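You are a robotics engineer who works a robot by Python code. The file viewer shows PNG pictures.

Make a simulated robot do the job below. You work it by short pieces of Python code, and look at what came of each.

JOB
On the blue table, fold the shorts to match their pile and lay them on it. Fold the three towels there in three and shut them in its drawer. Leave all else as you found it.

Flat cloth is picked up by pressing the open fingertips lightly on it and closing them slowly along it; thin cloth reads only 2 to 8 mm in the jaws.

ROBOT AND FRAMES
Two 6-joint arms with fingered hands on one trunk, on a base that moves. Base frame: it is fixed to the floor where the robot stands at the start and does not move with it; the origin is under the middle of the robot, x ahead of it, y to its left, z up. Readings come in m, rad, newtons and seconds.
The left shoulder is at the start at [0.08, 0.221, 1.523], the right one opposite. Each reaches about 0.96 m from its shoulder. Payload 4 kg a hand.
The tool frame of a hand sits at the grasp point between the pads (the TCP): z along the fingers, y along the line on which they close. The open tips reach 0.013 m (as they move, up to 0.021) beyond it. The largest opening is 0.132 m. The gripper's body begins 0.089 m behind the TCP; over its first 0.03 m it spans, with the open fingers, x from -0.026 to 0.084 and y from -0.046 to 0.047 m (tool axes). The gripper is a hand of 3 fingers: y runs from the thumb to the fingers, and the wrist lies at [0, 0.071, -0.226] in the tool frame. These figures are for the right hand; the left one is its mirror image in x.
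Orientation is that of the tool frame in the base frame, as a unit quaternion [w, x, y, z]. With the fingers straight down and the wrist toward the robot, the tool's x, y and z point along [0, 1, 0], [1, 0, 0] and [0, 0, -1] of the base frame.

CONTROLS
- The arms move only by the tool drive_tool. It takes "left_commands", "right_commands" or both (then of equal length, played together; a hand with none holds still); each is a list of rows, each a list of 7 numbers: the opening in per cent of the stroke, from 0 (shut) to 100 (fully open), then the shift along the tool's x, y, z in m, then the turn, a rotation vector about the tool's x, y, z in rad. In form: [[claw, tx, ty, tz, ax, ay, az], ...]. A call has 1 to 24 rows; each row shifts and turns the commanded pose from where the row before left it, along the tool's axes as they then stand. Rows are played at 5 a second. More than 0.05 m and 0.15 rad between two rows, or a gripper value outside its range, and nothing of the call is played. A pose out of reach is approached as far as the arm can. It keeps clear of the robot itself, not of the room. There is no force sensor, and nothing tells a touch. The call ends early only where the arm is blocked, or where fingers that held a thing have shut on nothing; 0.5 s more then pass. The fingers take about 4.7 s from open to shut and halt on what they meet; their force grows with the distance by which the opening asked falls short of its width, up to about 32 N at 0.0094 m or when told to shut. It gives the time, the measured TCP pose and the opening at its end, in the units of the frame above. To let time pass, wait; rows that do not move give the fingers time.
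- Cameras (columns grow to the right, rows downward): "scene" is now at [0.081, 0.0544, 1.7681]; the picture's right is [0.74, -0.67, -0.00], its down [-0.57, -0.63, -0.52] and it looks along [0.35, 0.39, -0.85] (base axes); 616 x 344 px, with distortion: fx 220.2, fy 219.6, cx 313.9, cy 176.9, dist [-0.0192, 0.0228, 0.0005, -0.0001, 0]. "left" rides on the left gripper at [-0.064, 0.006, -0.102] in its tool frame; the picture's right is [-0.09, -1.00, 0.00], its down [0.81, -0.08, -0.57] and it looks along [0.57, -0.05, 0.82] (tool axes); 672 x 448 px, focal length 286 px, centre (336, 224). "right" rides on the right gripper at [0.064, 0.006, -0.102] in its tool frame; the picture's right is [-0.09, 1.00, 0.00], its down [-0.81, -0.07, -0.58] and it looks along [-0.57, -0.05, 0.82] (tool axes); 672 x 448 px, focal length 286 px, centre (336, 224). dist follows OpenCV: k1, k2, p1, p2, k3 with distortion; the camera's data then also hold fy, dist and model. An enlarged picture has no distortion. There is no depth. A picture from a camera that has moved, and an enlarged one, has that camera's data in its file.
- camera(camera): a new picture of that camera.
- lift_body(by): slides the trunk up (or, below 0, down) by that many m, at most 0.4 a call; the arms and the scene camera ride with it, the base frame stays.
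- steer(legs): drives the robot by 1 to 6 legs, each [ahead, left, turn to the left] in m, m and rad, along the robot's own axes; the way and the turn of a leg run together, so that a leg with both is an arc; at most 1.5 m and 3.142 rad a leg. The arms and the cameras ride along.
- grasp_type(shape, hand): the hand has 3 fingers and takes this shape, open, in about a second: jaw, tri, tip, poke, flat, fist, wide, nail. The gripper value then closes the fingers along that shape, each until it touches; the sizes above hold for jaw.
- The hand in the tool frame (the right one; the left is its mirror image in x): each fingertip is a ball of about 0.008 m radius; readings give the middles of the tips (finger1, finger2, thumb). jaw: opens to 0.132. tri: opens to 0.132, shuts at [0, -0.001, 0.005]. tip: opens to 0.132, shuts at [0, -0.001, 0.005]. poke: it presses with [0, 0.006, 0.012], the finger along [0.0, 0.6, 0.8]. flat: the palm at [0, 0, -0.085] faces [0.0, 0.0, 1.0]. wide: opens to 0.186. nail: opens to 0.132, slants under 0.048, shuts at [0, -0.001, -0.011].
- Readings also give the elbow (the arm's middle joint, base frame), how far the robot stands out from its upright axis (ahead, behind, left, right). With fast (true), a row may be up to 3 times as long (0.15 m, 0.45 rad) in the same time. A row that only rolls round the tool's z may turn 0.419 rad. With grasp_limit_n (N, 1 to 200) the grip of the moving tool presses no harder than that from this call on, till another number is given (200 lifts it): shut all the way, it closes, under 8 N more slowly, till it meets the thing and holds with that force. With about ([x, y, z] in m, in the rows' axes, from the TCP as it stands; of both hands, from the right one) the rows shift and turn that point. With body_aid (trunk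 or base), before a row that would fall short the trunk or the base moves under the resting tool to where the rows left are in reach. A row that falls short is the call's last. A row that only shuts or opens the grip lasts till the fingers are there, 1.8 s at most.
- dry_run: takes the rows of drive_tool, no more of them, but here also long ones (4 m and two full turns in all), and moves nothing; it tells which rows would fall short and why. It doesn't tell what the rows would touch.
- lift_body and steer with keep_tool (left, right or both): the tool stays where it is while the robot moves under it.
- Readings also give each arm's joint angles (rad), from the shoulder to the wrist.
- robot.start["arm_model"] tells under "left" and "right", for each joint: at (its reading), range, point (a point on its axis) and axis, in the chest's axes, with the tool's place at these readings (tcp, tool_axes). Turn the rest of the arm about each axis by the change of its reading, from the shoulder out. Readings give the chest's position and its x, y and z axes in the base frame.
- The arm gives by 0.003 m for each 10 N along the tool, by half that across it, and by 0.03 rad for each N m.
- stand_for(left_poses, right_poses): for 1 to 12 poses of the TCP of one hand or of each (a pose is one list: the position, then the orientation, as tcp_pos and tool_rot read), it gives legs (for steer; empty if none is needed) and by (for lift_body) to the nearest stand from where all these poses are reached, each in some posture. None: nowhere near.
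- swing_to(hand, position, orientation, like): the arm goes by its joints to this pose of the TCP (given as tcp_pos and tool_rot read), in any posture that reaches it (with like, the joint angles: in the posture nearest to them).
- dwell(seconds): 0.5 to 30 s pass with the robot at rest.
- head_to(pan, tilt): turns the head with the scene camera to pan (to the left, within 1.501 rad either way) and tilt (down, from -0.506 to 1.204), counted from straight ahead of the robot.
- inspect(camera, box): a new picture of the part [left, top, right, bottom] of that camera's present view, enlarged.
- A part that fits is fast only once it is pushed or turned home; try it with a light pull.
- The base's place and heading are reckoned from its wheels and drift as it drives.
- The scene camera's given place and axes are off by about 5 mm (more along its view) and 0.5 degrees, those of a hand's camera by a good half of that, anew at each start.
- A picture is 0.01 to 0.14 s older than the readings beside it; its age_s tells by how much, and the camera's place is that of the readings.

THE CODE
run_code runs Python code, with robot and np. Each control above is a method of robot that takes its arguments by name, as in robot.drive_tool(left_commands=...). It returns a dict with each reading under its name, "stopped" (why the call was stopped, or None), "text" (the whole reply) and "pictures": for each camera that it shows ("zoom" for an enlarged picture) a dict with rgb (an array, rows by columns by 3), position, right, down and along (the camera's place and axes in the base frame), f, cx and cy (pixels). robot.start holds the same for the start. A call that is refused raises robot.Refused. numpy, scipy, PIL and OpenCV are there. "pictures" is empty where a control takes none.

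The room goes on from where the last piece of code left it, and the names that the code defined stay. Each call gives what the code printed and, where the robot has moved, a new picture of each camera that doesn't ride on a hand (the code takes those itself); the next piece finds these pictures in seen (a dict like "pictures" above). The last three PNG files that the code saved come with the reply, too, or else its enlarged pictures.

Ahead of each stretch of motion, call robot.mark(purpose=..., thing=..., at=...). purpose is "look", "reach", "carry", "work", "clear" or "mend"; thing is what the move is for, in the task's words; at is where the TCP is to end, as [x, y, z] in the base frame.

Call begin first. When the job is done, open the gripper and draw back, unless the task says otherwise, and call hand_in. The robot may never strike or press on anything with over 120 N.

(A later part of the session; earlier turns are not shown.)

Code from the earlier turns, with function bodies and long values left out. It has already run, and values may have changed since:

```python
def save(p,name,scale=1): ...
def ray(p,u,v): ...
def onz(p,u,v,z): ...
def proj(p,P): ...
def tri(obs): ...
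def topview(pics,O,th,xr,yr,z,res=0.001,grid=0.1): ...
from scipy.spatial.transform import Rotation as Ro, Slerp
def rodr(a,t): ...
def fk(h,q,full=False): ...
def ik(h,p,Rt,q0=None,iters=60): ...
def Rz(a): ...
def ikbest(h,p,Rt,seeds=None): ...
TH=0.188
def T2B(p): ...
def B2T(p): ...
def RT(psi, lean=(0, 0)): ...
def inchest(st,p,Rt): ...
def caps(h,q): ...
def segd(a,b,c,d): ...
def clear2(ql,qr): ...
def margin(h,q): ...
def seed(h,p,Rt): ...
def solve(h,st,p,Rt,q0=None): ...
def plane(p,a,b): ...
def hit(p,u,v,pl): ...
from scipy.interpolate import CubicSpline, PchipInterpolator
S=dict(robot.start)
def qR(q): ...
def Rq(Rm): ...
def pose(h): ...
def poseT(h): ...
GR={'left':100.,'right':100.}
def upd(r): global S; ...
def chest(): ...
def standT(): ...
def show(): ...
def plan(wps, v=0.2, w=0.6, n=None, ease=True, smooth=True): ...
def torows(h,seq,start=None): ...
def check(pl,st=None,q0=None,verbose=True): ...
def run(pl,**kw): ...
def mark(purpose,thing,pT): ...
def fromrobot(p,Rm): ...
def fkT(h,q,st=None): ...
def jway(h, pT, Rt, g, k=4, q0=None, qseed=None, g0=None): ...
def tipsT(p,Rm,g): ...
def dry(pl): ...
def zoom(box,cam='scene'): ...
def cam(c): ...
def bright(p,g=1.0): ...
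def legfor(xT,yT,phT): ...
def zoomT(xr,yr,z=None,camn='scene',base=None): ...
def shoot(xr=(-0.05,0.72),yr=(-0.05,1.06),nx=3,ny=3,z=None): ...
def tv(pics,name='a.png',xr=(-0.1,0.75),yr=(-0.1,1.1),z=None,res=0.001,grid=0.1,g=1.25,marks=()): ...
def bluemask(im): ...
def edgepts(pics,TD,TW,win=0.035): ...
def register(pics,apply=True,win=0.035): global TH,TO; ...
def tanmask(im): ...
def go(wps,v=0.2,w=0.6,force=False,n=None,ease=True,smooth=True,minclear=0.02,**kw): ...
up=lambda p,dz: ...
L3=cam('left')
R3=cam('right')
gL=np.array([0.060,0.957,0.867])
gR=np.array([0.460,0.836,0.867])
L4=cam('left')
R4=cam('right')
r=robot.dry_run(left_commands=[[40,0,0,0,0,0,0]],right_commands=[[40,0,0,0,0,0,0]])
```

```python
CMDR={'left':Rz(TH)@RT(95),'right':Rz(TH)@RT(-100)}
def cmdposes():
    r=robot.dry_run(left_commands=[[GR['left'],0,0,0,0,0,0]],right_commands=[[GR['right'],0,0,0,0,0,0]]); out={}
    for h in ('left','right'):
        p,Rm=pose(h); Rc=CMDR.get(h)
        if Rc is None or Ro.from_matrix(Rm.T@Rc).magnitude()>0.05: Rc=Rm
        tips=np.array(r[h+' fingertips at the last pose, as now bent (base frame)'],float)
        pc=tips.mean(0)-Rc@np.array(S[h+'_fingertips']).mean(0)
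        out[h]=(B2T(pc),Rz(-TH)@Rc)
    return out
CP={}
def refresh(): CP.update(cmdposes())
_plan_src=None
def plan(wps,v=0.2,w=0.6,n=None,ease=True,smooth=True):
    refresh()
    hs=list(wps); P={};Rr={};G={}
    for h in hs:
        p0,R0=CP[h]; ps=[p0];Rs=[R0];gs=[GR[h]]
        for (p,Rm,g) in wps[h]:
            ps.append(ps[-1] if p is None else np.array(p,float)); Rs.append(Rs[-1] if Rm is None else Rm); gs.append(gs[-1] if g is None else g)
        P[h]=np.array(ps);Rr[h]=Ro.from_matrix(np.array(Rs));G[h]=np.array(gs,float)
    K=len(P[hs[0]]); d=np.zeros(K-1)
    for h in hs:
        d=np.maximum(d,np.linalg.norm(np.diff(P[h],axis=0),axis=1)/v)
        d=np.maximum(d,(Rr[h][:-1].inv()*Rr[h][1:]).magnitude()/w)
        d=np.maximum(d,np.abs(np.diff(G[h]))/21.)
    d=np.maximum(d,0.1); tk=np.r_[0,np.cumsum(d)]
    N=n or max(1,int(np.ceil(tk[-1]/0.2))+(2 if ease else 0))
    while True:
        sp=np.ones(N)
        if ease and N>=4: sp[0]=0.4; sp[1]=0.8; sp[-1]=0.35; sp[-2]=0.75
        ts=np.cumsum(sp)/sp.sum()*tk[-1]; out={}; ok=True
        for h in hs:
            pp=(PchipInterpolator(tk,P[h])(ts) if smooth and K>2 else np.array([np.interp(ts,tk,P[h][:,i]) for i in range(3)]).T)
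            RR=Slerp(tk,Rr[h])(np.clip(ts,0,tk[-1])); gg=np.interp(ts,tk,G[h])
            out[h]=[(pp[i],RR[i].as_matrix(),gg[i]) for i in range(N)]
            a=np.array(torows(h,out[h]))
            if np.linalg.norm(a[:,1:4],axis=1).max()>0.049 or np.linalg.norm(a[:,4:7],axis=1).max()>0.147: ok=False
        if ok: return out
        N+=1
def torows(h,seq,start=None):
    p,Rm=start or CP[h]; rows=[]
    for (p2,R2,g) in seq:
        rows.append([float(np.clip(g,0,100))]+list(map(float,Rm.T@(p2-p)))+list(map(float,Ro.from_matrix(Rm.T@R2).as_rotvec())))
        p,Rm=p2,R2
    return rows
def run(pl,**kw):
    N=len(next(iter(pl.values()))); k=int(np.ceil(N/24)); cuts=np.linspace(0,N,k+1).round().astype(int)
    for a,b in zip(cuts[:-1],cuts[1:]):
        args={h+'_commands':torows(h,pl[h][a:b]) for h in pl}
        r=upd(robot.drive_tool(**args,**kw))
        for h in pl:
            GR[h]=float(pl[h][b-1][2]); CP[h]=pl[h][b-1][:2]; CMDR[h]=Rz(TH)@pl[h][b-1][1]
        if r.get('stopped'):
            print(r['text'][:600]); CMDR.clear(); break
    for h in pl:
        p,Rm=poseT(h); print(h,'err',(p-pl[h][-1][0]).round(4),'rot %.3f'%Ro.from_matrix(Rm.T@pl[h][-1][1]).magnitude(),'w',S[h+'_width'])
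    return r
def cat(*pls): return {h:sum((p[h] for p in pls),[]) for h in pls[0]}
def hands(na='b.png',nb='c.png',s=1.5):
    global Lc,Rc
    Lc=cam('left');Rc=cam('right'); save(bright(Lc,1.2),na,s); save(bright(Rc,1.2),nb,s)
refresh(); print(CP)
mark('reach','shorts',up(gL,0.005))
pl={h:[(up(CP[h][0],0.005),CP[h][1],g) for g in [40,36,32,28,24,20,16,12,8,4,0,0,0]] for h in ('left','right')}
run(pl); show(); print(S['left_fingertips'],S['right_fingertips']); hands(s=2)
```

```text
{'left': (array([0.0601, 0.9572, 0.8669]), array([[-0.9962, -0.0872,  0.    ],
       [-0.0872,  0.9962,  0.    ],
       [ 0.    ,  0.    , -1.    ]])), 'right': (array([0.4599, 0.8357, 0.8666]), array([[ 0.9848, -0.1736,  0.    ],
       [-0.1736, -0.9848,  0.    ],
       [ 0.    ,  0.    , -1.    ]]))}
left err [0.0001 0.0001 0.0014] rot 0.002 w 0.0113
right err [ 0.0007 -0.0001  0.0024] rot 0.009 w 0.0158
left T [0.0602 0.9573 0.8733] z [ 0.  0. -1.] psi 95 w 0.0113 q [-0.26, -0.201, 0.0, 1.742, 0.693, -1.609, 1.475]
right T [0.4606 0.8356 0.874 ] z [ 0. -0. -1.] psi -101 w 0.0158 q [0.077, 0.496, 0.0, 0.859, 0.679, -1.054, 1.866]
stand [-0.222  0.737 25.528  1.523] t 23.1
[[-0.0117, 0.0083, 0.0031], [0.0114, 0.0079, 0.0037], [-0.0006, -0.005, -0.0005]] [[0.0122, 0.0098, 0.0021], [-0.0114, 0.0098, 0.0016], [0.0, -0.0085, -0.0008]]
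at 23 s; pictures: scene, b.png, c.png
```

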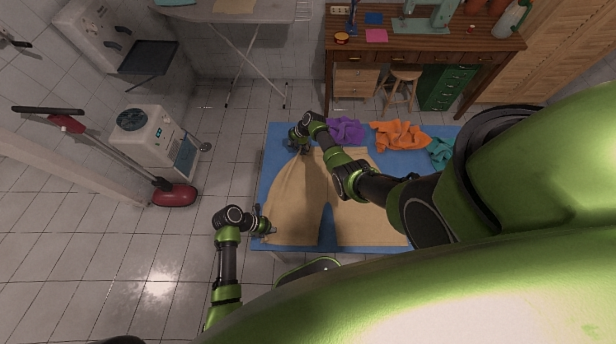

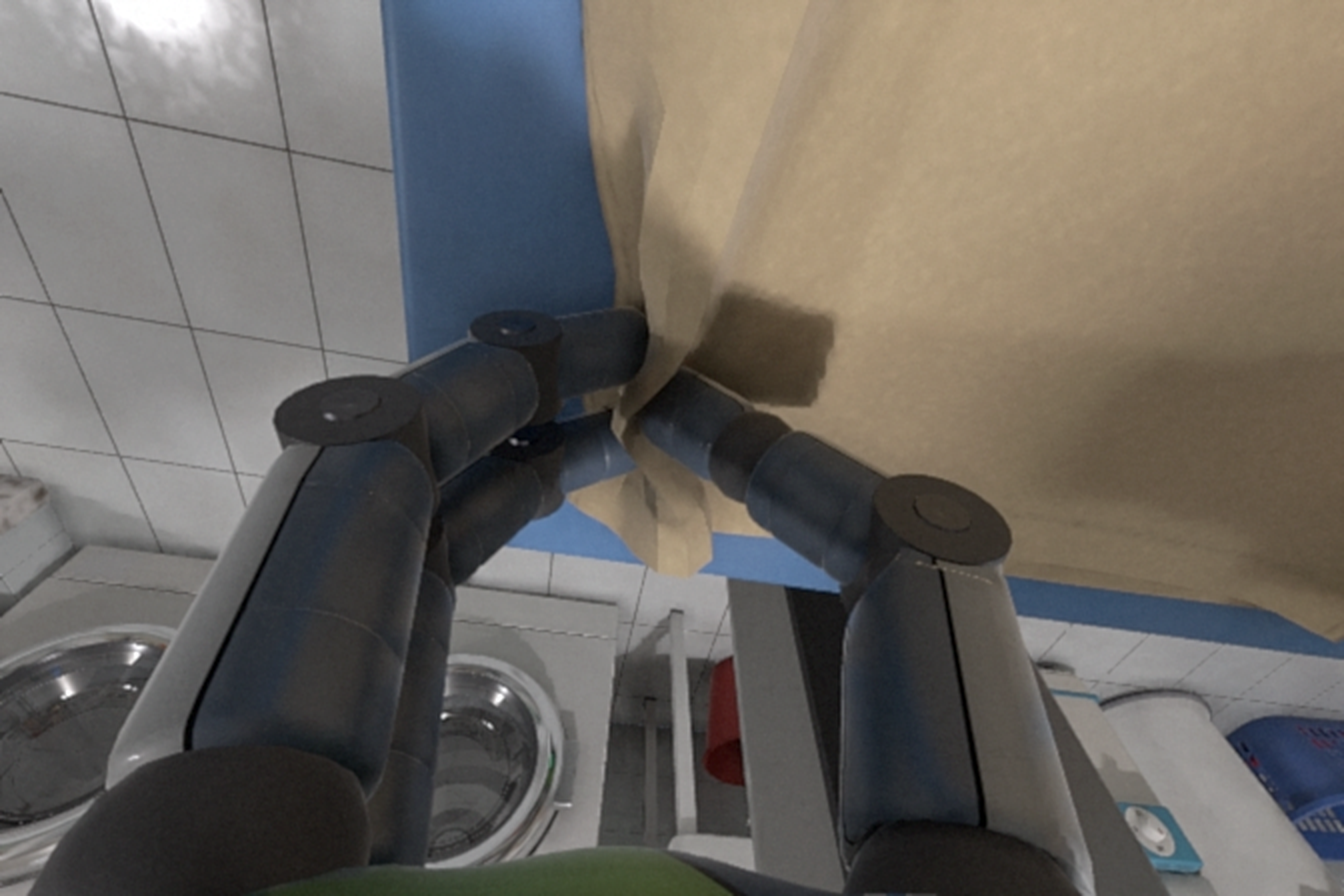

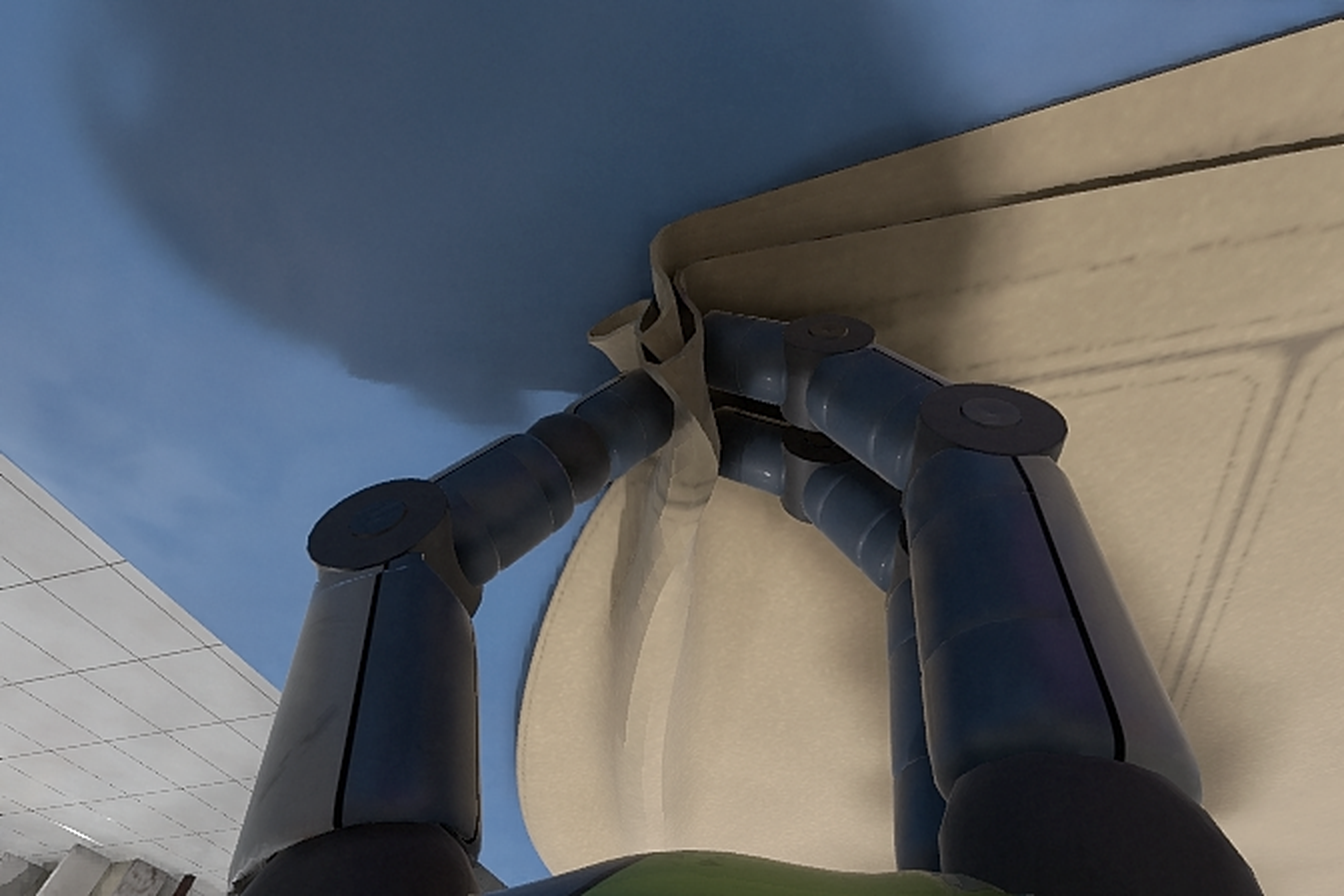

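```python
P3=shoot(); tv(P3,xr=(-0.05,0.7),yr=(0.3,1.08),z=0.862,res=0.0008,grid=0.05)
```

```text
at 23 s; pictures: a.png
```

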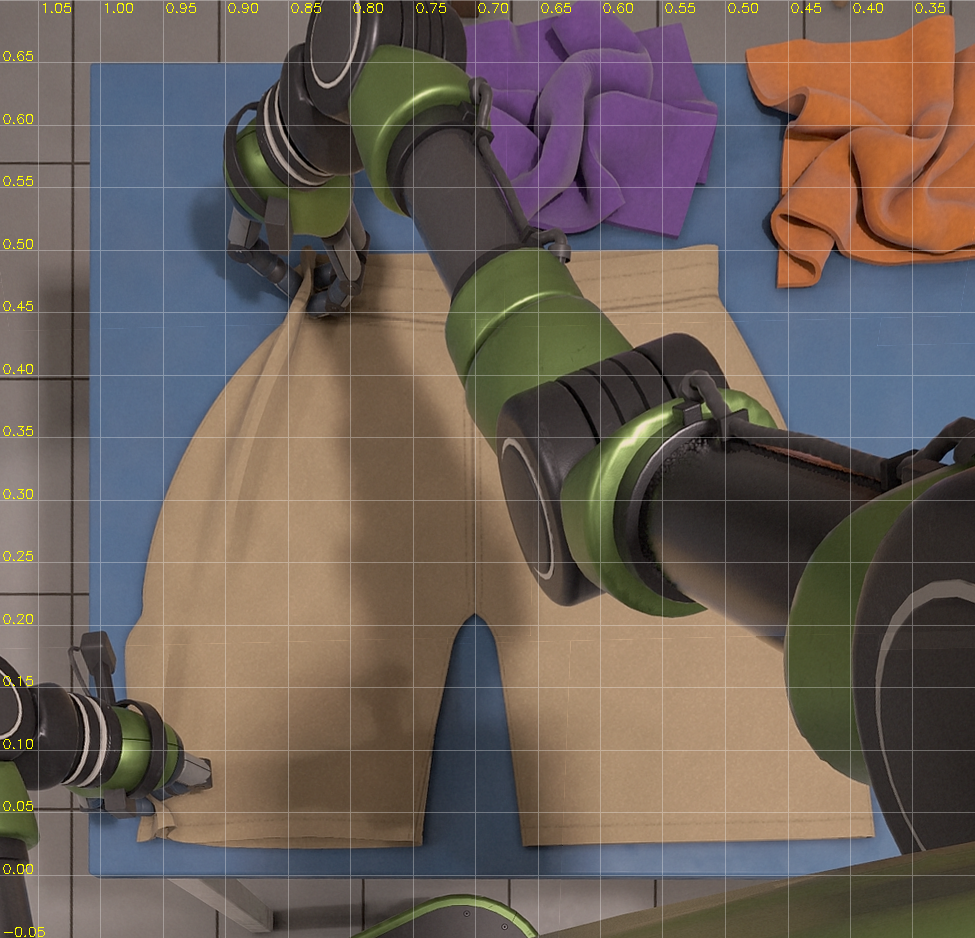

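```python
aL=np.array([0.062,0.705,1.095]); aR=np.array([0.46,0.70,0.985])
mark('work','shorts',aL)
r=go({'left':[((0.06,0.90,0.95),RT(95,(-10,8)),0),((0.06,0.81,1.035),RT(95,(-22,14)),0),(aL,RT(95,(-33,14)),0)],
      'right':[((0.46,0.808,0.91),RT(-100,(-4,-4)),0),((0.46,0.762,0.955),RT(-100,(-9,-9)),0),(aR,RT(-100,(-15,-15)),0)]},v=0.13,minclear=0.01)
show()
s2=(-0.24,0.47,25.5,1.523)
for h in ('left','right'):
    q,e=solve(h,s2,*CP[h],np.array(S[h+'_joint angles'])); print(h,q,e,margin(h,q))
hands(); save(bright(zoom([230,110,430,260]),1.2),'a.png',2)
```

```text
rows 16 margins {'left': np.float64(0.23), 'right': np.float64(0.51)} clear 0.050 maxdq 0.10 bad [] qend {'left': array([-1.1 , -0.35,  0.  ,  2.33,  0.47, -0.96,  2.04]), 'right': array([ 0.43,  0.18,  0.  ,  1.54,  0.96, -1.36,  1.64])}
left err [ 0.0017 -0.001  -0.0013] rot 0.007 w 0.0098
right err [-0.0005 -0.0011  0.0001] rot 0.009 w 0.0155
left T [0.0637 0.704  1.0937] z [ 0.54 -0.22 -0.81] psi 90 w 0.0098 q [-1.122, -0.347, 0.0, 2.325, 0.445, -0.956, 2.061]
right T [0.4595 0.6989 0.9851] z [ 0.25  0.26 -0.93] psi -99 w 0.0155 q [0.442, 0.175, 0.0, 1.55, 0.965, -1.367, 1.646]
stand [-0.222  0.737 25.528  1.523] t 26.8
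left [ 0.0982 -0.3431  0.      2.3201  1.1639 -1.7979  1.3026] 1.05260332313789e-05 0.20918842254480619
right [-0.0834  0.4513  0.      1.1461  0.7932 -0.8841  1.9036] 1.26333970348372e-05 0.7961387107380798
at 27 s; pictures: scene, b.png, c.png, a.png
```

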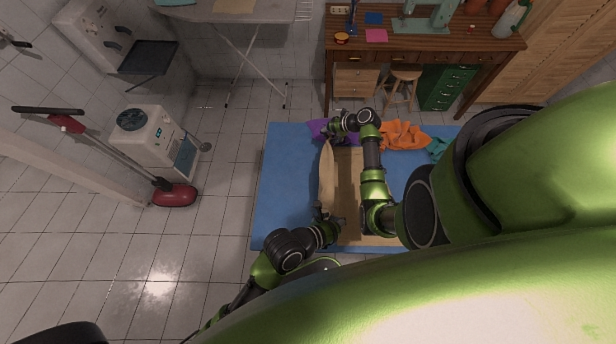

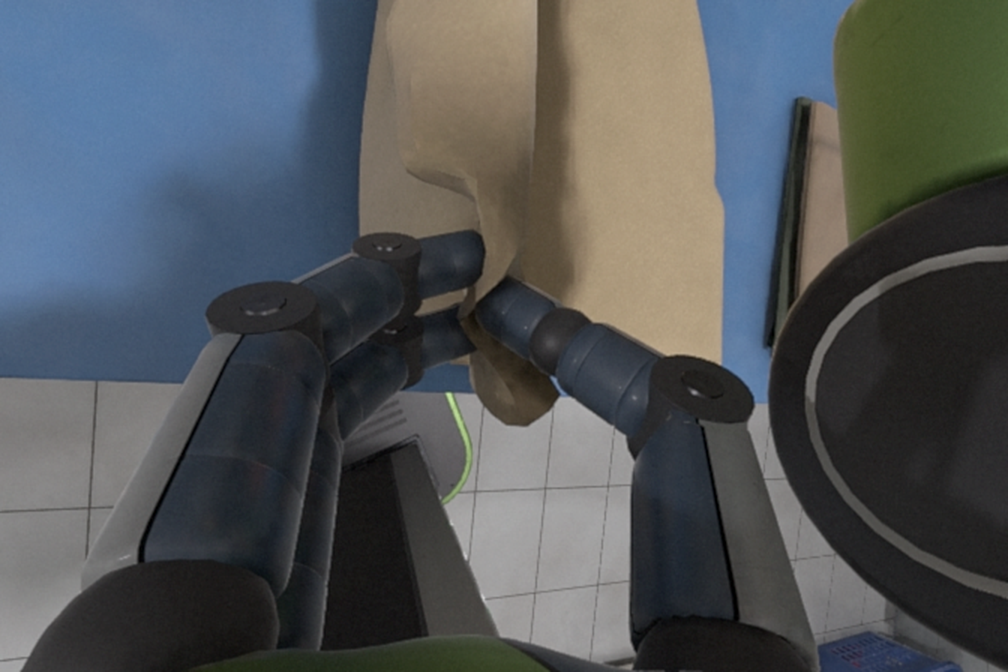

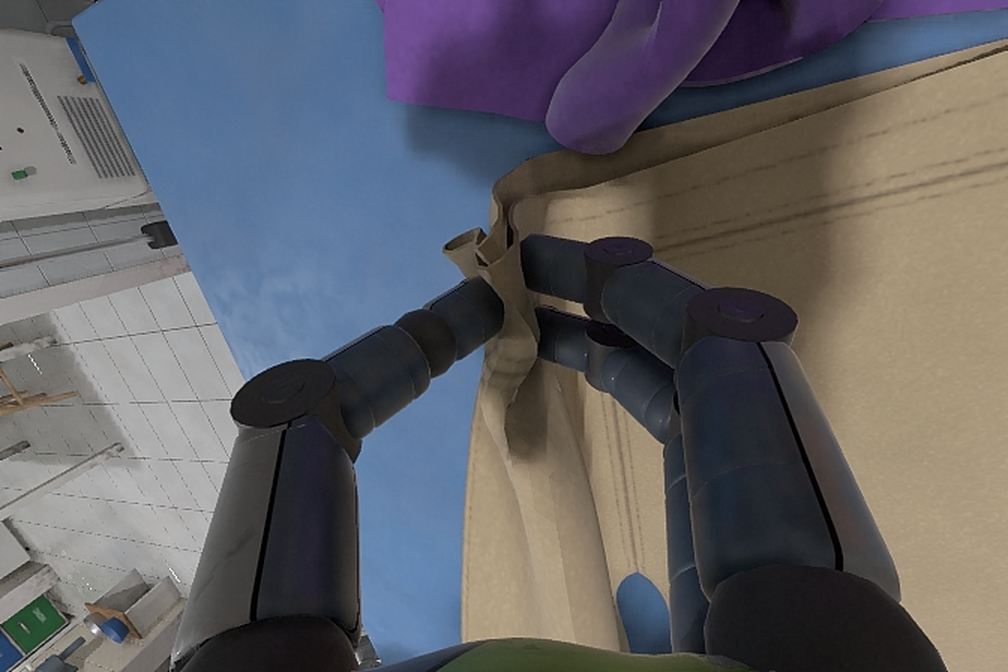

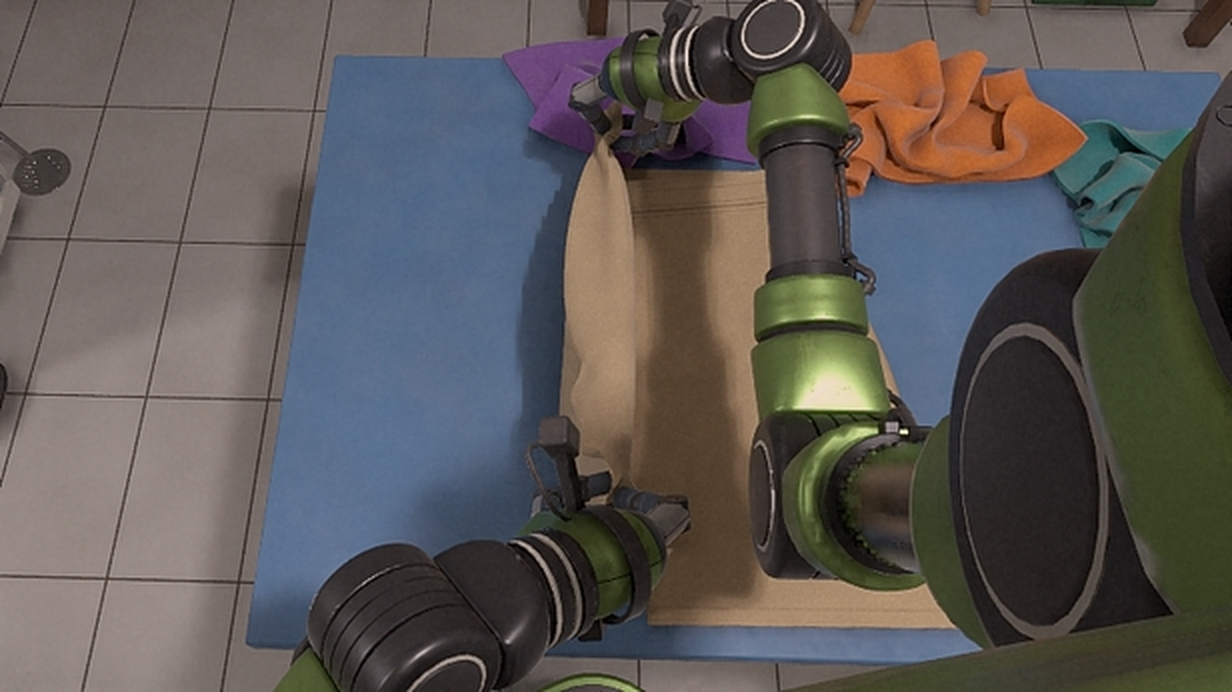

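```python
st=standT(); q={h:np.array(S[h+'_joint angles']) for h in ('left','right')}
for s in np.linspace(0,1,7):
    ss=tuple(np.array(st)+(np.array(s2)-np.array(st))*s); o=[]
    for h in q:
        q[h],e=solve(h,ss,*CP[h],q[h]); o.append((round(e,4),round(margin(h,q[h]),2)))
    print(o,q['left'].round(2),'%.2f'%clear2(q['left'],q['right']))
mark('work','shorts',aL)
r=upd(robot.steer(legs=[legfor(*s2[:3])],keep_tool='both')); CMDR.clear(); show()
P4=shoot(); register(P4); show(); tv(P4,z=0.862,grid=0.05)
```

```text
[(np.float64(0.0001), np.float64(0.24)), (np.float64(0.0), np.float64(0.65))] [-1.1  -0.35  0.    2.33  0.47 -0.96  2.04] 0.05
[(np.float64(0.0001), np.float64(0.19)), (np.float64(0.0), np.float64(0.73))] [-0.93 -0.42  0.    2.37  0.64 -1.03  1.87] 0.08
[(np.float64(0.0001), np.float64(0.17)), (np.float64(0.0), np.float64(0.81))] [-0.72 -0.46  0.    2.4   0.8  -1.14  1.69] 0.11
[(np.float64(0.0001), np.float64(0.16)), (np.float64(0.0), np.float64(0.89))] [-0.5  -0.47  0.    2.41  0.93 -1.3   1.54] 0.14
[(np.float64(0.0001), np.float64(0.17)), (np.float64(0.0), np.float64(0.97))] [-0.27 -0.46  0.    2.4   1.03 -1.47  1.43] 0.16
[(np.float64(0.0001), np.float64(0.2)), (np.float64(0.0), np.float64(0.91))] [-0.07 -0.41  0.    2.37  1.11 -1.65  1.35] 0.18
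[(np.float64(0.0001), np.float64(0.21)), (np.float64(0.0), np.float64(0.8))] [ 0.1  -0.34  0.    2.32  1.16 -1.8   1.3 ] 0.20
left T [0.0662 0.7014 1.0933] z [ 0.54 -0.23 -0.81] psi 90 w 0.0098 q [0.086, -0.354, 0.0, 2.33, 1.154, -1.784, 1.299]
right T [0.4622 0.695  0.9854] z [ 0.25  0.26 -0.93] psi -99 w 0.015 q [-0.08, 0.438, 0.0, 1.176, 0.792, -0.894, 1.918]
stand [-0.242  0.472 25.242  1.523] t 33.1
register [-0.0042 -0.0072 -0.0058] {'L': (0, 0.0), 'R': (2, 0.0165), 'F': (26, -0.0)} mad 0.0002
left T [0.0663 0.709  1.0933] z [ 0.54 -0.23 -0.81] psi 90 w 0.0098 q [0.086, -0.354, 0.0, 2.33, 1.154, -1.784, 1.299]
right T [0.4623 0.7049 0.9854] z [ 0.25  0.26 -0.93] psi -98 w 0.015 q [-0.08, 0.438, 0.0, 1.176, 0.792, -0.894, 1.918]
stand [-0.241  0.477 25.572  1.523] t 33.1
at 34 s; pictures: scene, a.png
```

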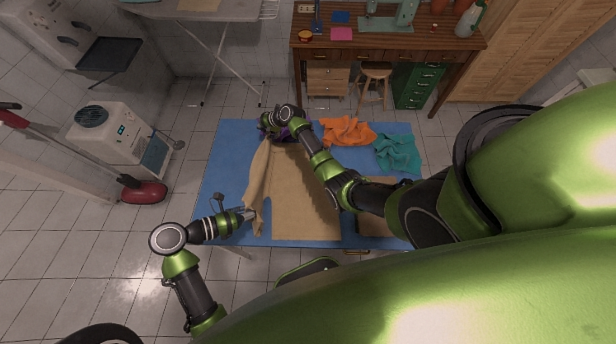

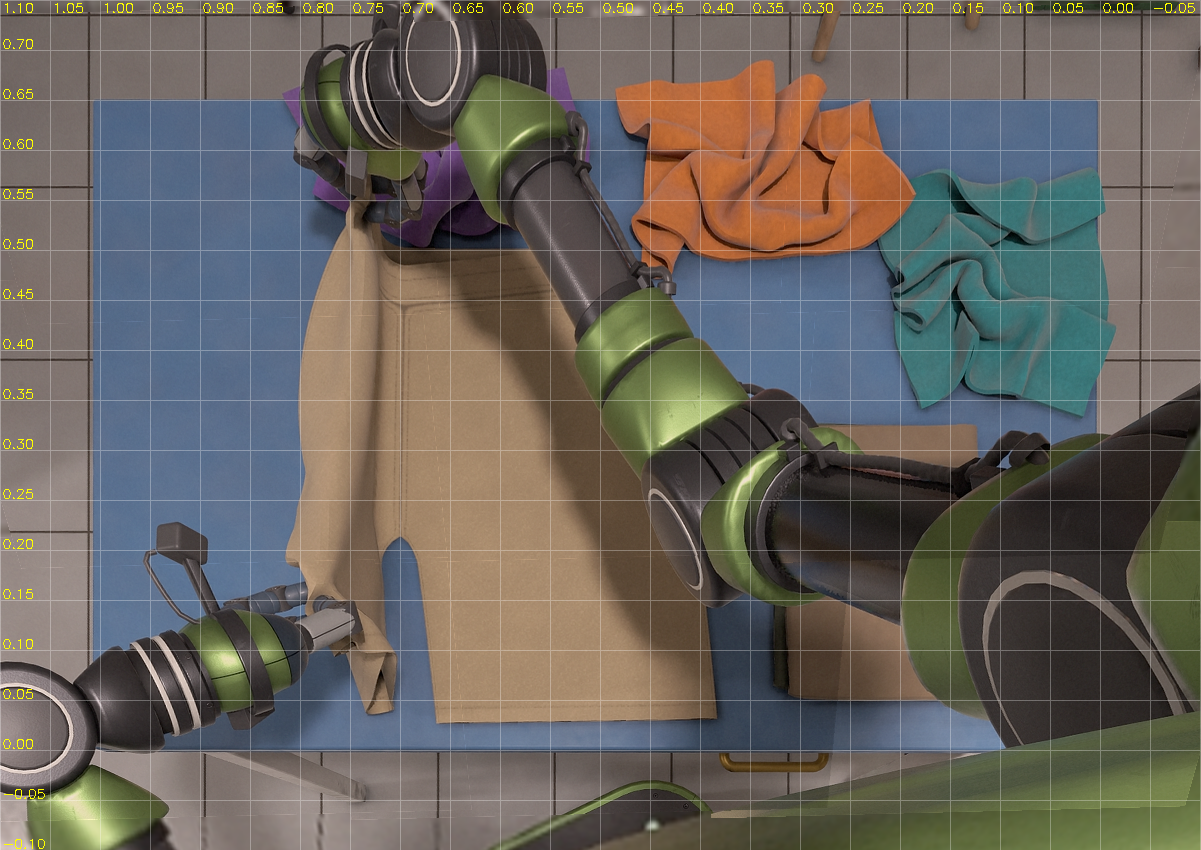

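```python
eL=np.array([0.071,0.458,0.886]); eR=np.array([0.46,0.578,0.886])
mark('work','shorts',eL)
r=go({'left':[((0.068,0.655,1.07),RT(90,(-30,10)),0),((0.07,0.56,0.985),RT(90,(-22,2)),0),((0.071,0.485,0.915),RT(90,(-15,-6)),0),(eL,RT(90,(-12,-10)),0)],
      'right':[((0.461,0.678,0.975),RT(-98,(-14,-16)),0),((0.46,0.63,0.938),RT(-96,(-12,-20)),0),((0.46,0.592,0.903),RT(-94,(-10,-24)),0),(eR,RT(-93,(-9,-25)),0)]},v=0.12,minclear=0.01)
show(); hands()
P5=shoot(); tv(P5,xr=(-0.05,0.6),yr=(0.25,0.85),z=0.864,res=0.0007,grid=0.05)
```

```text
rows 16 margins {'left': np.float64(0.24), 'right': np.float64(0.44)} clear 0.068 maxdq 0.11 bad [] qend {'left': array([-1.1 , -0.05,  0.  ,  1.64,  0.33, -1.13,  2.08]), 'right': array([ 0.23,  0.46,  0.  ,  0.79,  1.25, -1.12,  1.25])}
left err [ 0.0013  0.     -0.0007] rot 0.005 w 0.0098
right err [ 0.0005 -0.0003  0.0005] rot 0.007 w 0.015
left T [0.0723 0.458  0.8853] z [ 0.2   0.17 -0.96] psi 91 w 0.0098 q [-1.105, -0.059, 0.0, 1.651, 0.328, -1.131, 2.089]
right T [0.4605 0.5777 0.8865] z [ 0.15  0.42 -0.9 ] psi -91 w 0.015 q [0.225, 0.424, 0.0, 0.85, 1.232, -1.122, 1.288]
stand [-0.241  0.478 25.572  1.523] t 38.4
at 38 s; pictures: scene, b.png, c.png, a.png
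```

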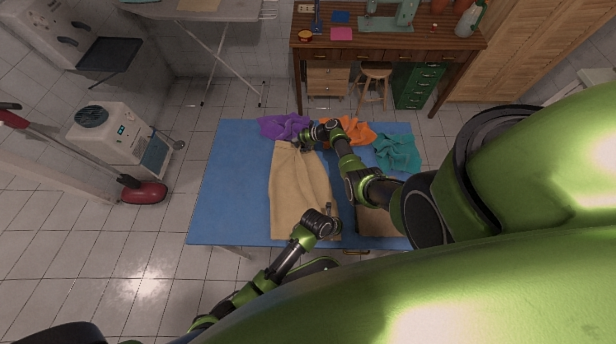

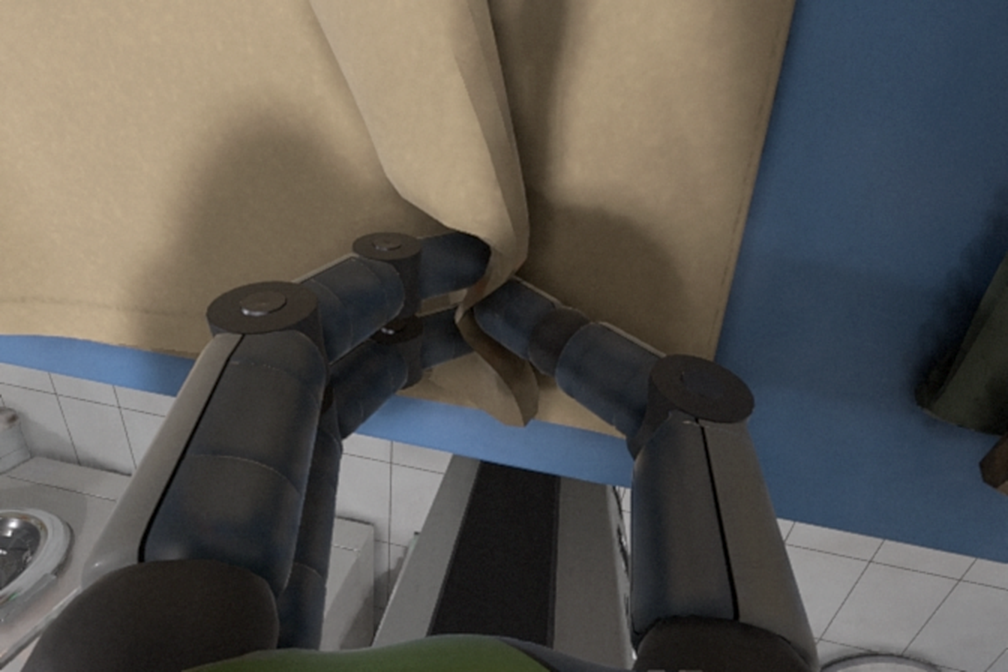

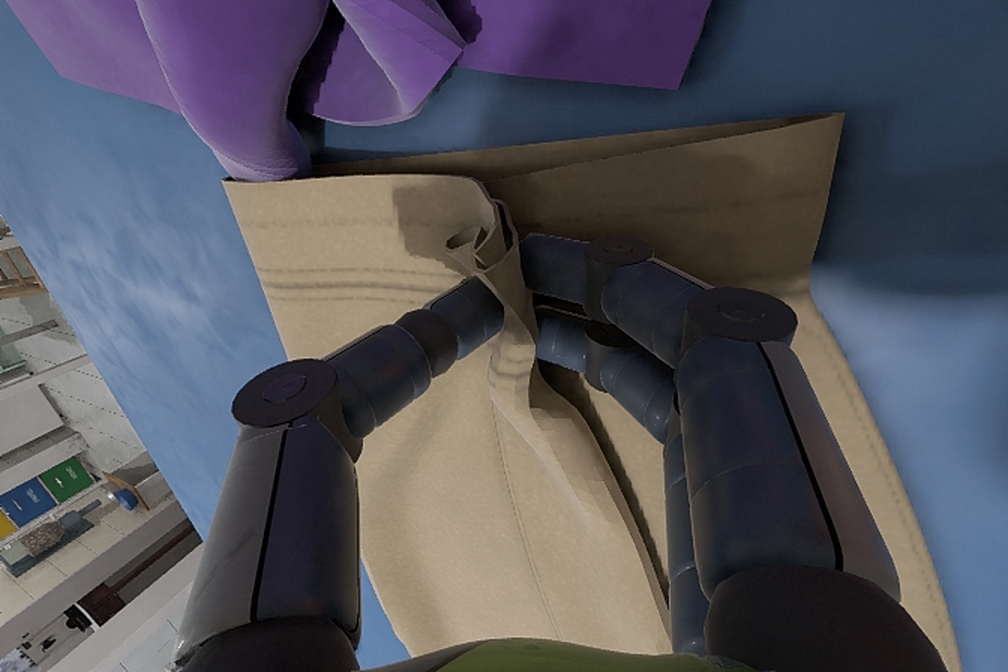

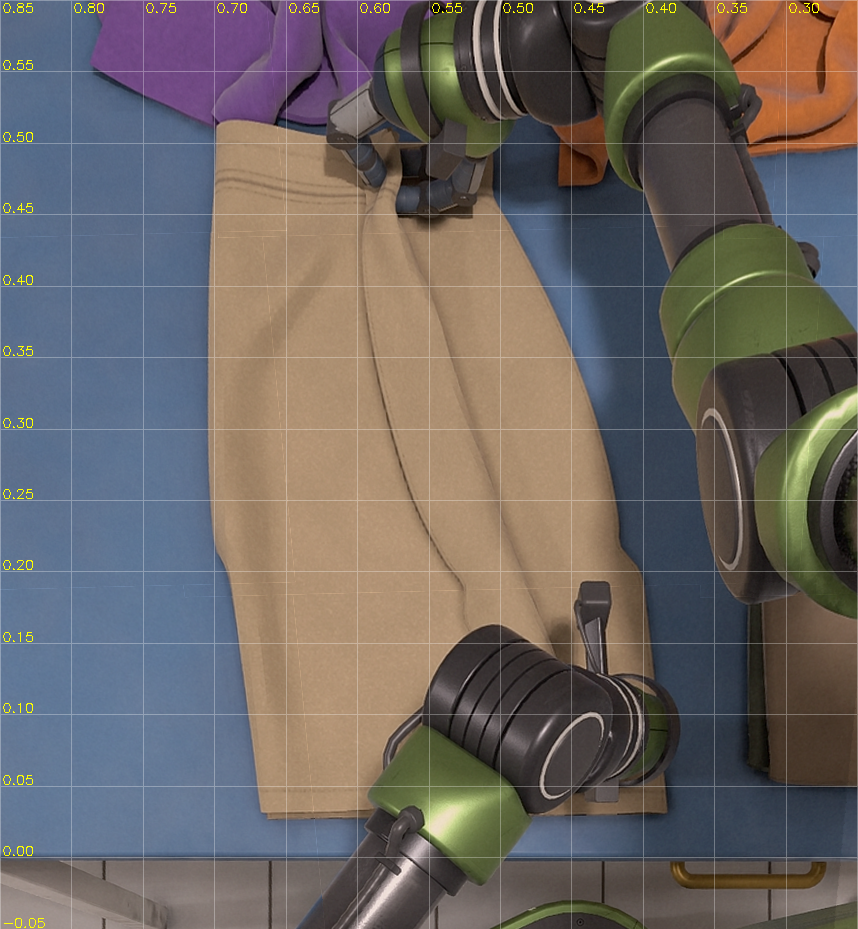

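```python
mark('clear','shorts',eL+[0,-0.02,0.006])
r=go({'left':[(eL+[0,-0.02,0.005],RT(90,(-12,-8)),32)],'right':[(eR+[0,-0.02,0.008],RT(-93,(-9,-18)),32)]},v=0.05,ease=False)
hands()
P5=shoot(); tv(P5,xr=(-0.05,0.6),yr=(0.25,0.85),z=0.864,res=0.0007,grid=0.05)
```

```text
rows 8 margins {'left': np.float64(0.74), 'right': np.float64(0.46)} clear 0.053 maxdq 0.04 bad [] qend {'left': array([-1.12, -0.03,  0.  ,  1.63,  0.35, -1.12,  2.1 ]), 'right': array([ 0.23,  0.41,  0.  ,  0.94,  1.07, -1.14,  1.41])}
left err [ 0.0004 -0.0006 -0.001 ] rot 0.004 w 0.0412
right err [ 0.0005 -0.0006 -0.0004] rot 0.005 w 0.0418
at 41 s; pictures: scene, b.png, c.png, a.png
```

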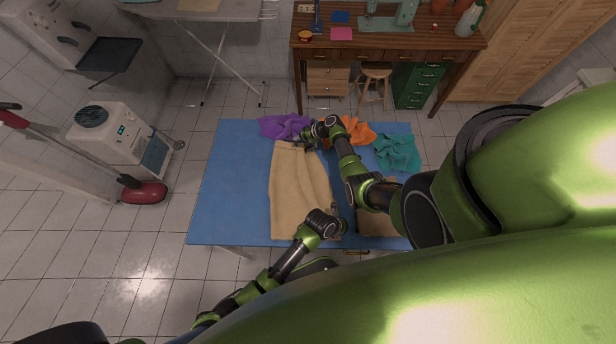

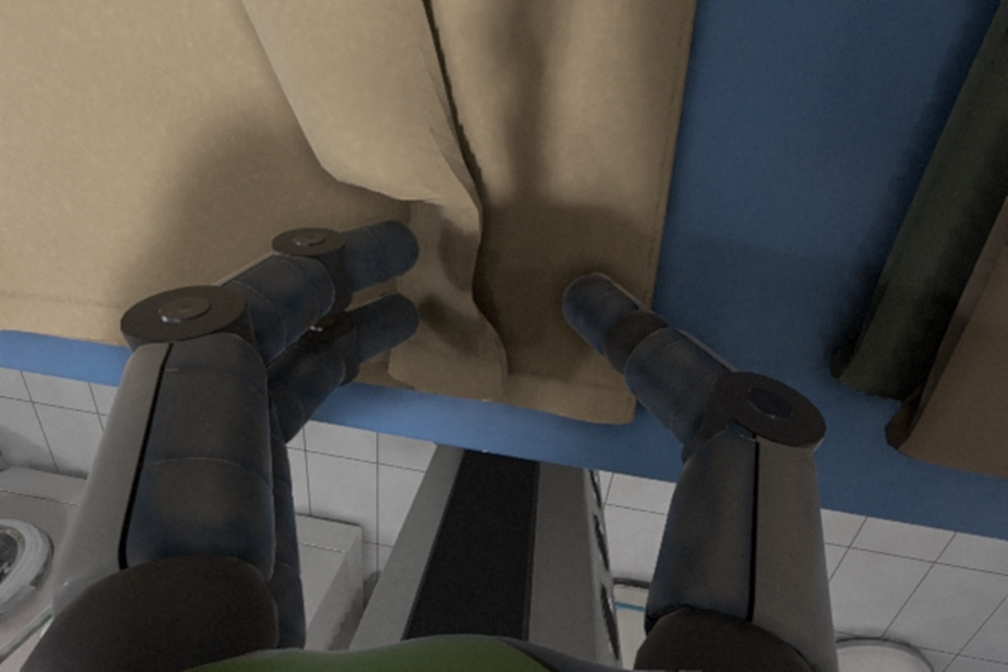

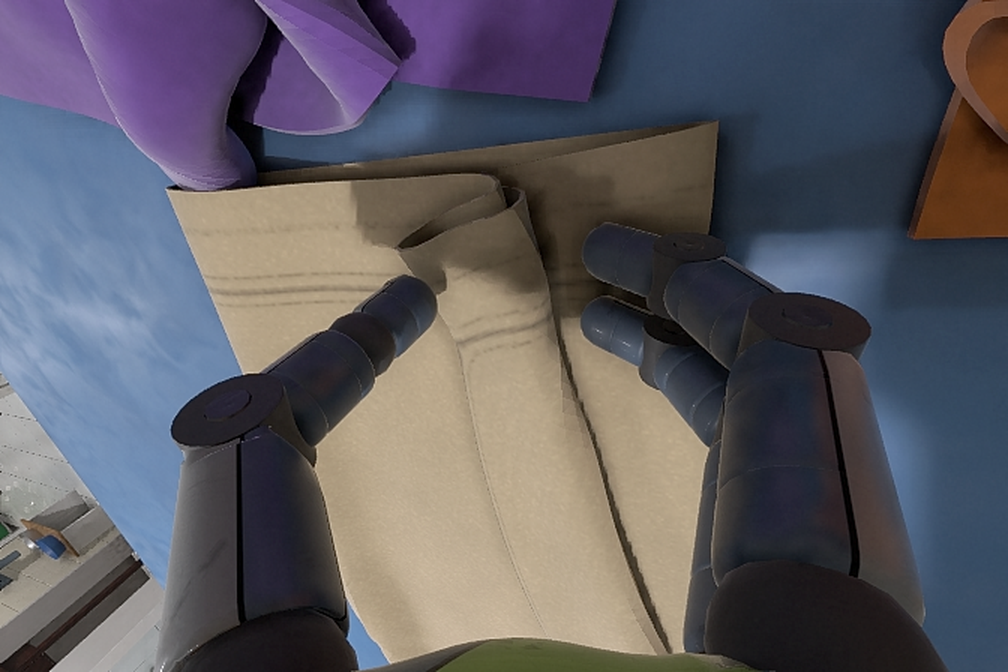

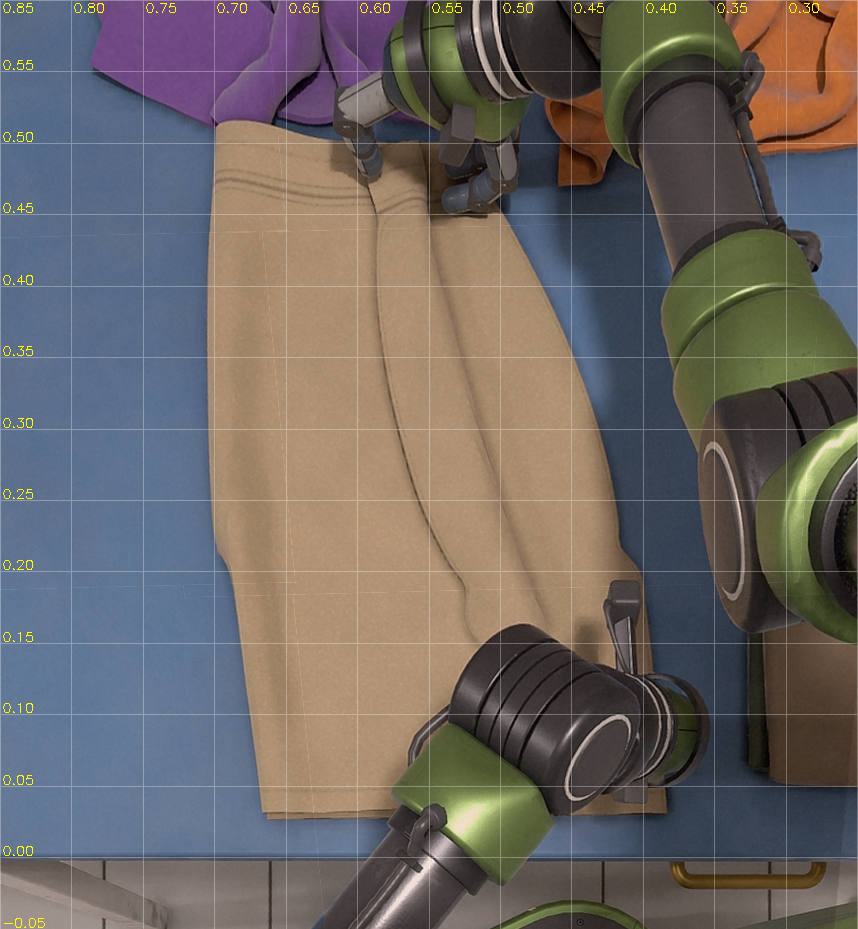

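```python
def attip(tipT,Rm,tip_tool): return np.array(tipT,float)-Rm@np.array(tip_tool,float)
for h in ('left','right'):
    p,Rm=poseT(h); print(h,[ (p+Rm@np.array(t)).round(4) for t in S[h+'_fingertips']])
# pile height from two scene views
tl=(0,0.030,0.0045); tr=(0,-0.030,0.004)
RL1=RT(90,(0,10)); RL2=RT(90,(0,30)); RR1=RT(-92,(-5,4)); RR2=RT(-92,(-5,14))
mark('work','shorts',attip((0.065,0.385,0.877),RL2,tl))
r=go({'left':[(attip((0.066,0.472,0.8785),RL1,tl),RL1,32),(attip((0.065,0.43,0.8775),RL2,tl),RL2,32),(attip((0.065,0.385,0.877),RL2,tl),RL2,32)],
      'right':[(attip((0.46,0.592,0.8785),RR1,tr),RR1,32),(attip((0.46,0.55,0.8775),RR2,tr),RR2,32),(attip((0.46,0.502,0.877),RR2,tr),RR2,32)]},v=0.06,w=0.5)
hands()
P5=shoot(); tv(P5,xr=(-0.05,0.6),yr=(0.25,0.85),z=0.864,res=0.0007,grid=0.05)
```

```text
left [array([0.0828, 0.4669, 0.8919]), array([0.0607, 0.4671, 0.8872]), array([0.0725, 0.4089, 0.8822])]
right [array([0.4724, 0.5304, 0.88  ]), array([0.4483, 0.5321, 0.8781]), array([0.4623, 0.5876, 0.8997])]
rows 14 margins {'left': np.float64(0.77), 'right': np.float64(0.51)} clear 0.056 maxdq 0.12 bad [] qend {'left': array([-0.93,  0.01,  0.  ,  1.4 ,  1.26, -1.06,  1.58]), 'right': array([ 0.16,  0.45,  0.  ,  1.  ,  0.43, -1.25,  1.76])}
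left err [-0.0002  0.0004  0.0002] rot 0.001 w 0.0415
right err [0.0003 0.0003 0.0004] rot 0.005 w 0.041
at 44 s; pictures: scene, b.png, c.png, a.png
```

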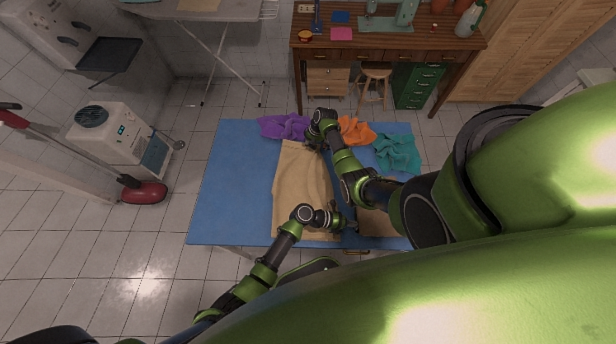

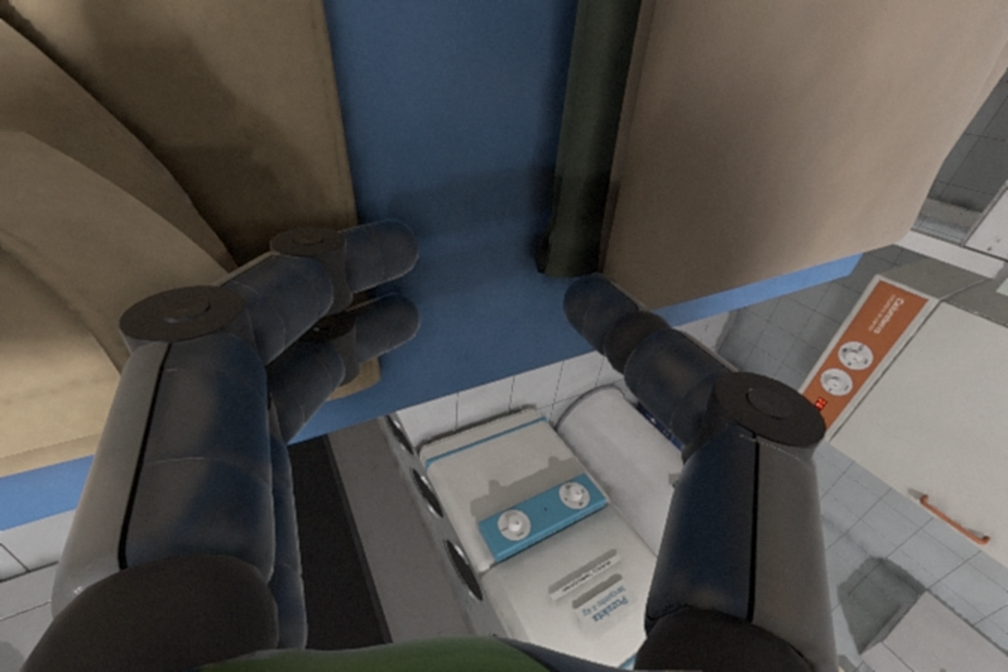

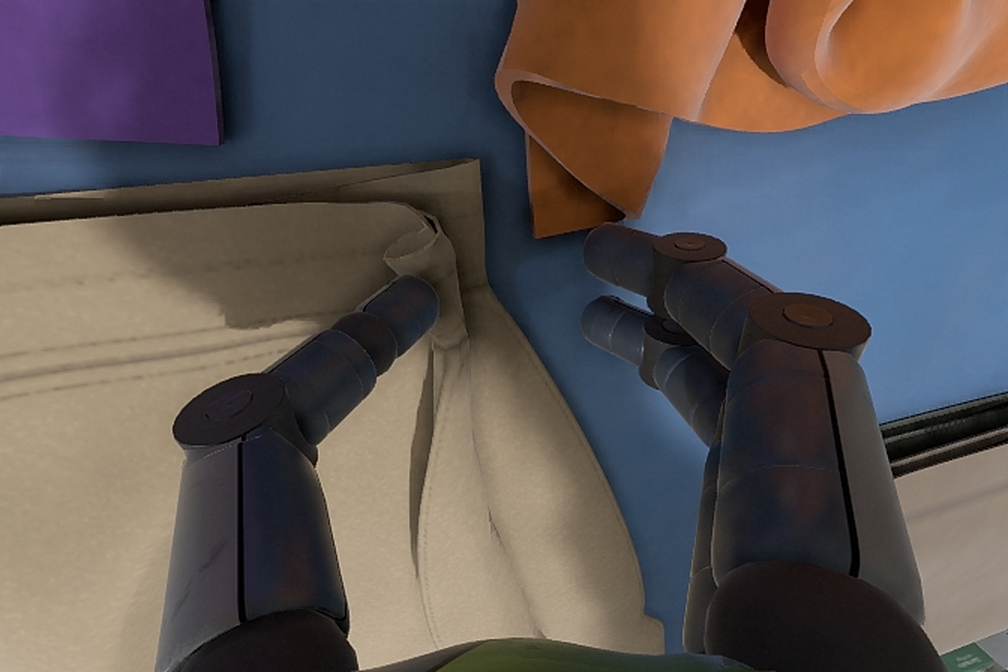

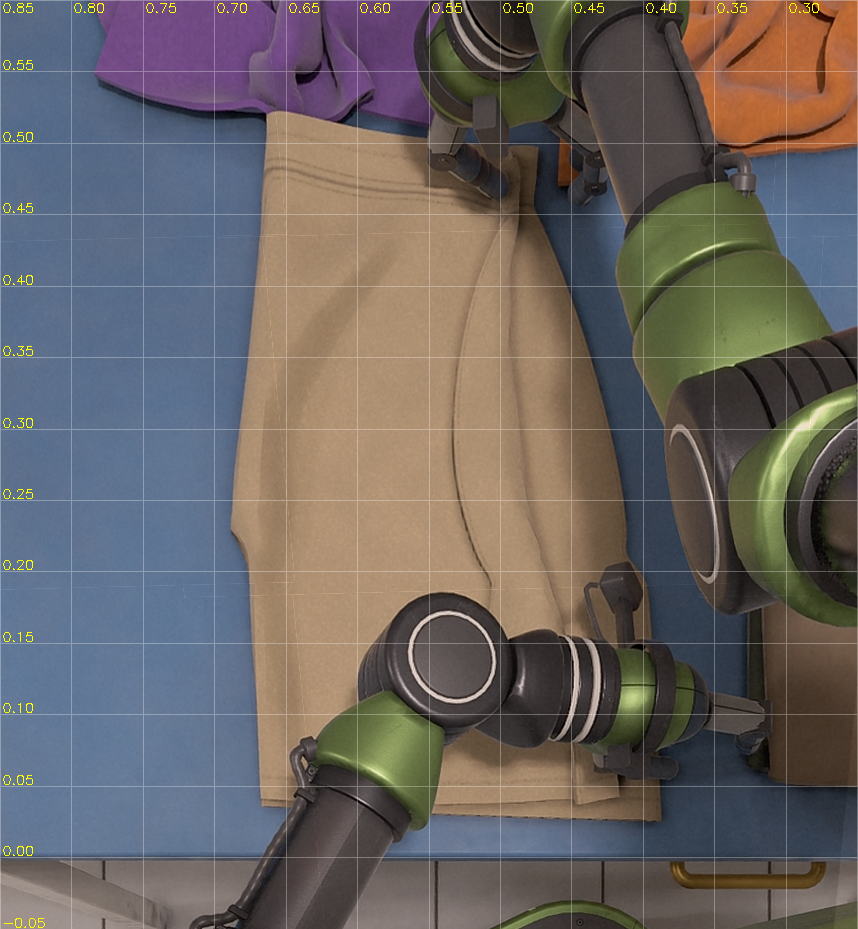

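```python
for H in (1.585,1.55,1.52,1.45):
    print('H',H)
    for yaw in (0,15,30,45,60,120,150,160,170):
        s=''
        for d in np.arange(0.2,0.66,0.05):
            p=np.array([0.077+d,0.22,0.872-H]); Rt=RT(yaw); q,e=ik('left',p,Rt,seed('left',p,Rt),60)
            s+=' %5.2f'%margin('left',q) if e<1e-3 else '   -- '
        print('%4d'%yaw,s)
print('d   ',' '.join('%5.2f'%d for d in np.arange(0.2,0.66,0.05)))
```

```text
H 1.585
   0    --    --    --   0.00  0.07  0.15   --    --    --    -- 
  15    --    --    --   0.01  0.08  0.18   --    --    --    -- 
  30   0.02  0.01  0.02  0.05  0.12  0.25   --    --    --    -- 
  45   0.09  0.08  0.09  0.12  0.18  0.28   --    --    --    -- 
  60   0.18  0.18  0.19  0.22  0.27  0.35   --    --    --    -- 
 120   0.67  0.79  0.80  0.81  0.84  0.80  0.57  0.18   --    -- 
 150   0.59  0.71  0.82  0.77  0.75  0.75  0.71  0.44   --    -- 
 160   0.57  0.63  0.56  0.52  0.50  0.49  0.51  0.48   --    -- 
 170   0.36  0.28  0.24  0.21  0.20  0.19  0.20  0.23 -0.06   -- 
H 1.55
   0    --    --    --    --    --   0.04   --    --    --    -- 
  15    --    --    --    --    --   0.05   --    --    --    -- 
  30    --    --    --    --    --   0.08 -0.14   --    --    -- 
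  45    --    --   0.00  0.02  0.07  0.14  0.14   --    --    -- 
  60   0.09  0.09  0.10  0.12  0.16  0.23  0.30   --    --    -- 
 120   0.64  0.71  0.72  0.73  0.75  0.78  0.75  0.47   --    -- 
 150   0.56  0.68  0.75  0.71  0.68  0.68  0.69  0.64  0.29   -- 
 160   0.54  0.56  0.50  0.46  0.44  0.43  0.44  0.47  0.34   -- 
 170   0.31  0.24  0.20  0.18  0.16  0.16  0.16  0.18  0.22   -- 
H 1.52
   0    --    --    --    --    --    --   0.08   --    --    -- 
  15    --    --    --    --    --    --   0.09   --    --    -- 
  30    --    --    --    --    --    --   0.11   --    --    -- 
  45    --    --    --    --    --   0.04  0.15   --    --    -- 
  60   0.02  0.02  0.03  0.05  0.08  0.14  0.23   --    --    -- 
 120   0.59  0.65  0.66  0.67  0.68  0.71  0.76  0.63  0.24   -- 
 150   0.53  0.61  0.69  0.66  0.63  0.62  0.63  0.65  0.49   -- 
 160   0.51  0.52  0.46  0.42  0.40  0.39  0.40  0.41  0.46 -0.10
 170   0.28  0.21  0.18  0.15  0.14  0.14  0.14  0.15  0.17  0.04
H 1.45
   0    --    --    --    --    --    --    --   0.00   --    -- 
  15    --    --    --    --    --    --    --   0.00   --    -- 
  30    --    --    --    --    --    --    --   0.02   --    -- 
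  45    --    --    --    --    --    --    --   0.06   --    -- 
  60    --    --    --    --    --    --   0.03  0.13   --    -- 
 120   0.37  0.45  0.50  0.50  0.52  0.55  0.59  0.65  0.63  0.19
 150   0.32  0.39  0.48  0.56  0.54  0.53  0.53  0.54  0.57  0.48
 160   0.31  0.38  0.38  0.35  0.33  0.32  0.32  0.33  0.35  0.39
 170   0.21  0.16  0.13  0.11  0.10  0.10  0.10  0.10  0.11  0.13
d     0.20  0.25  0.30  0.35  0.40  0.45  0.50  0.55  0.60  0.65
at 44 s; pictures: none, as the robot has not moved
```

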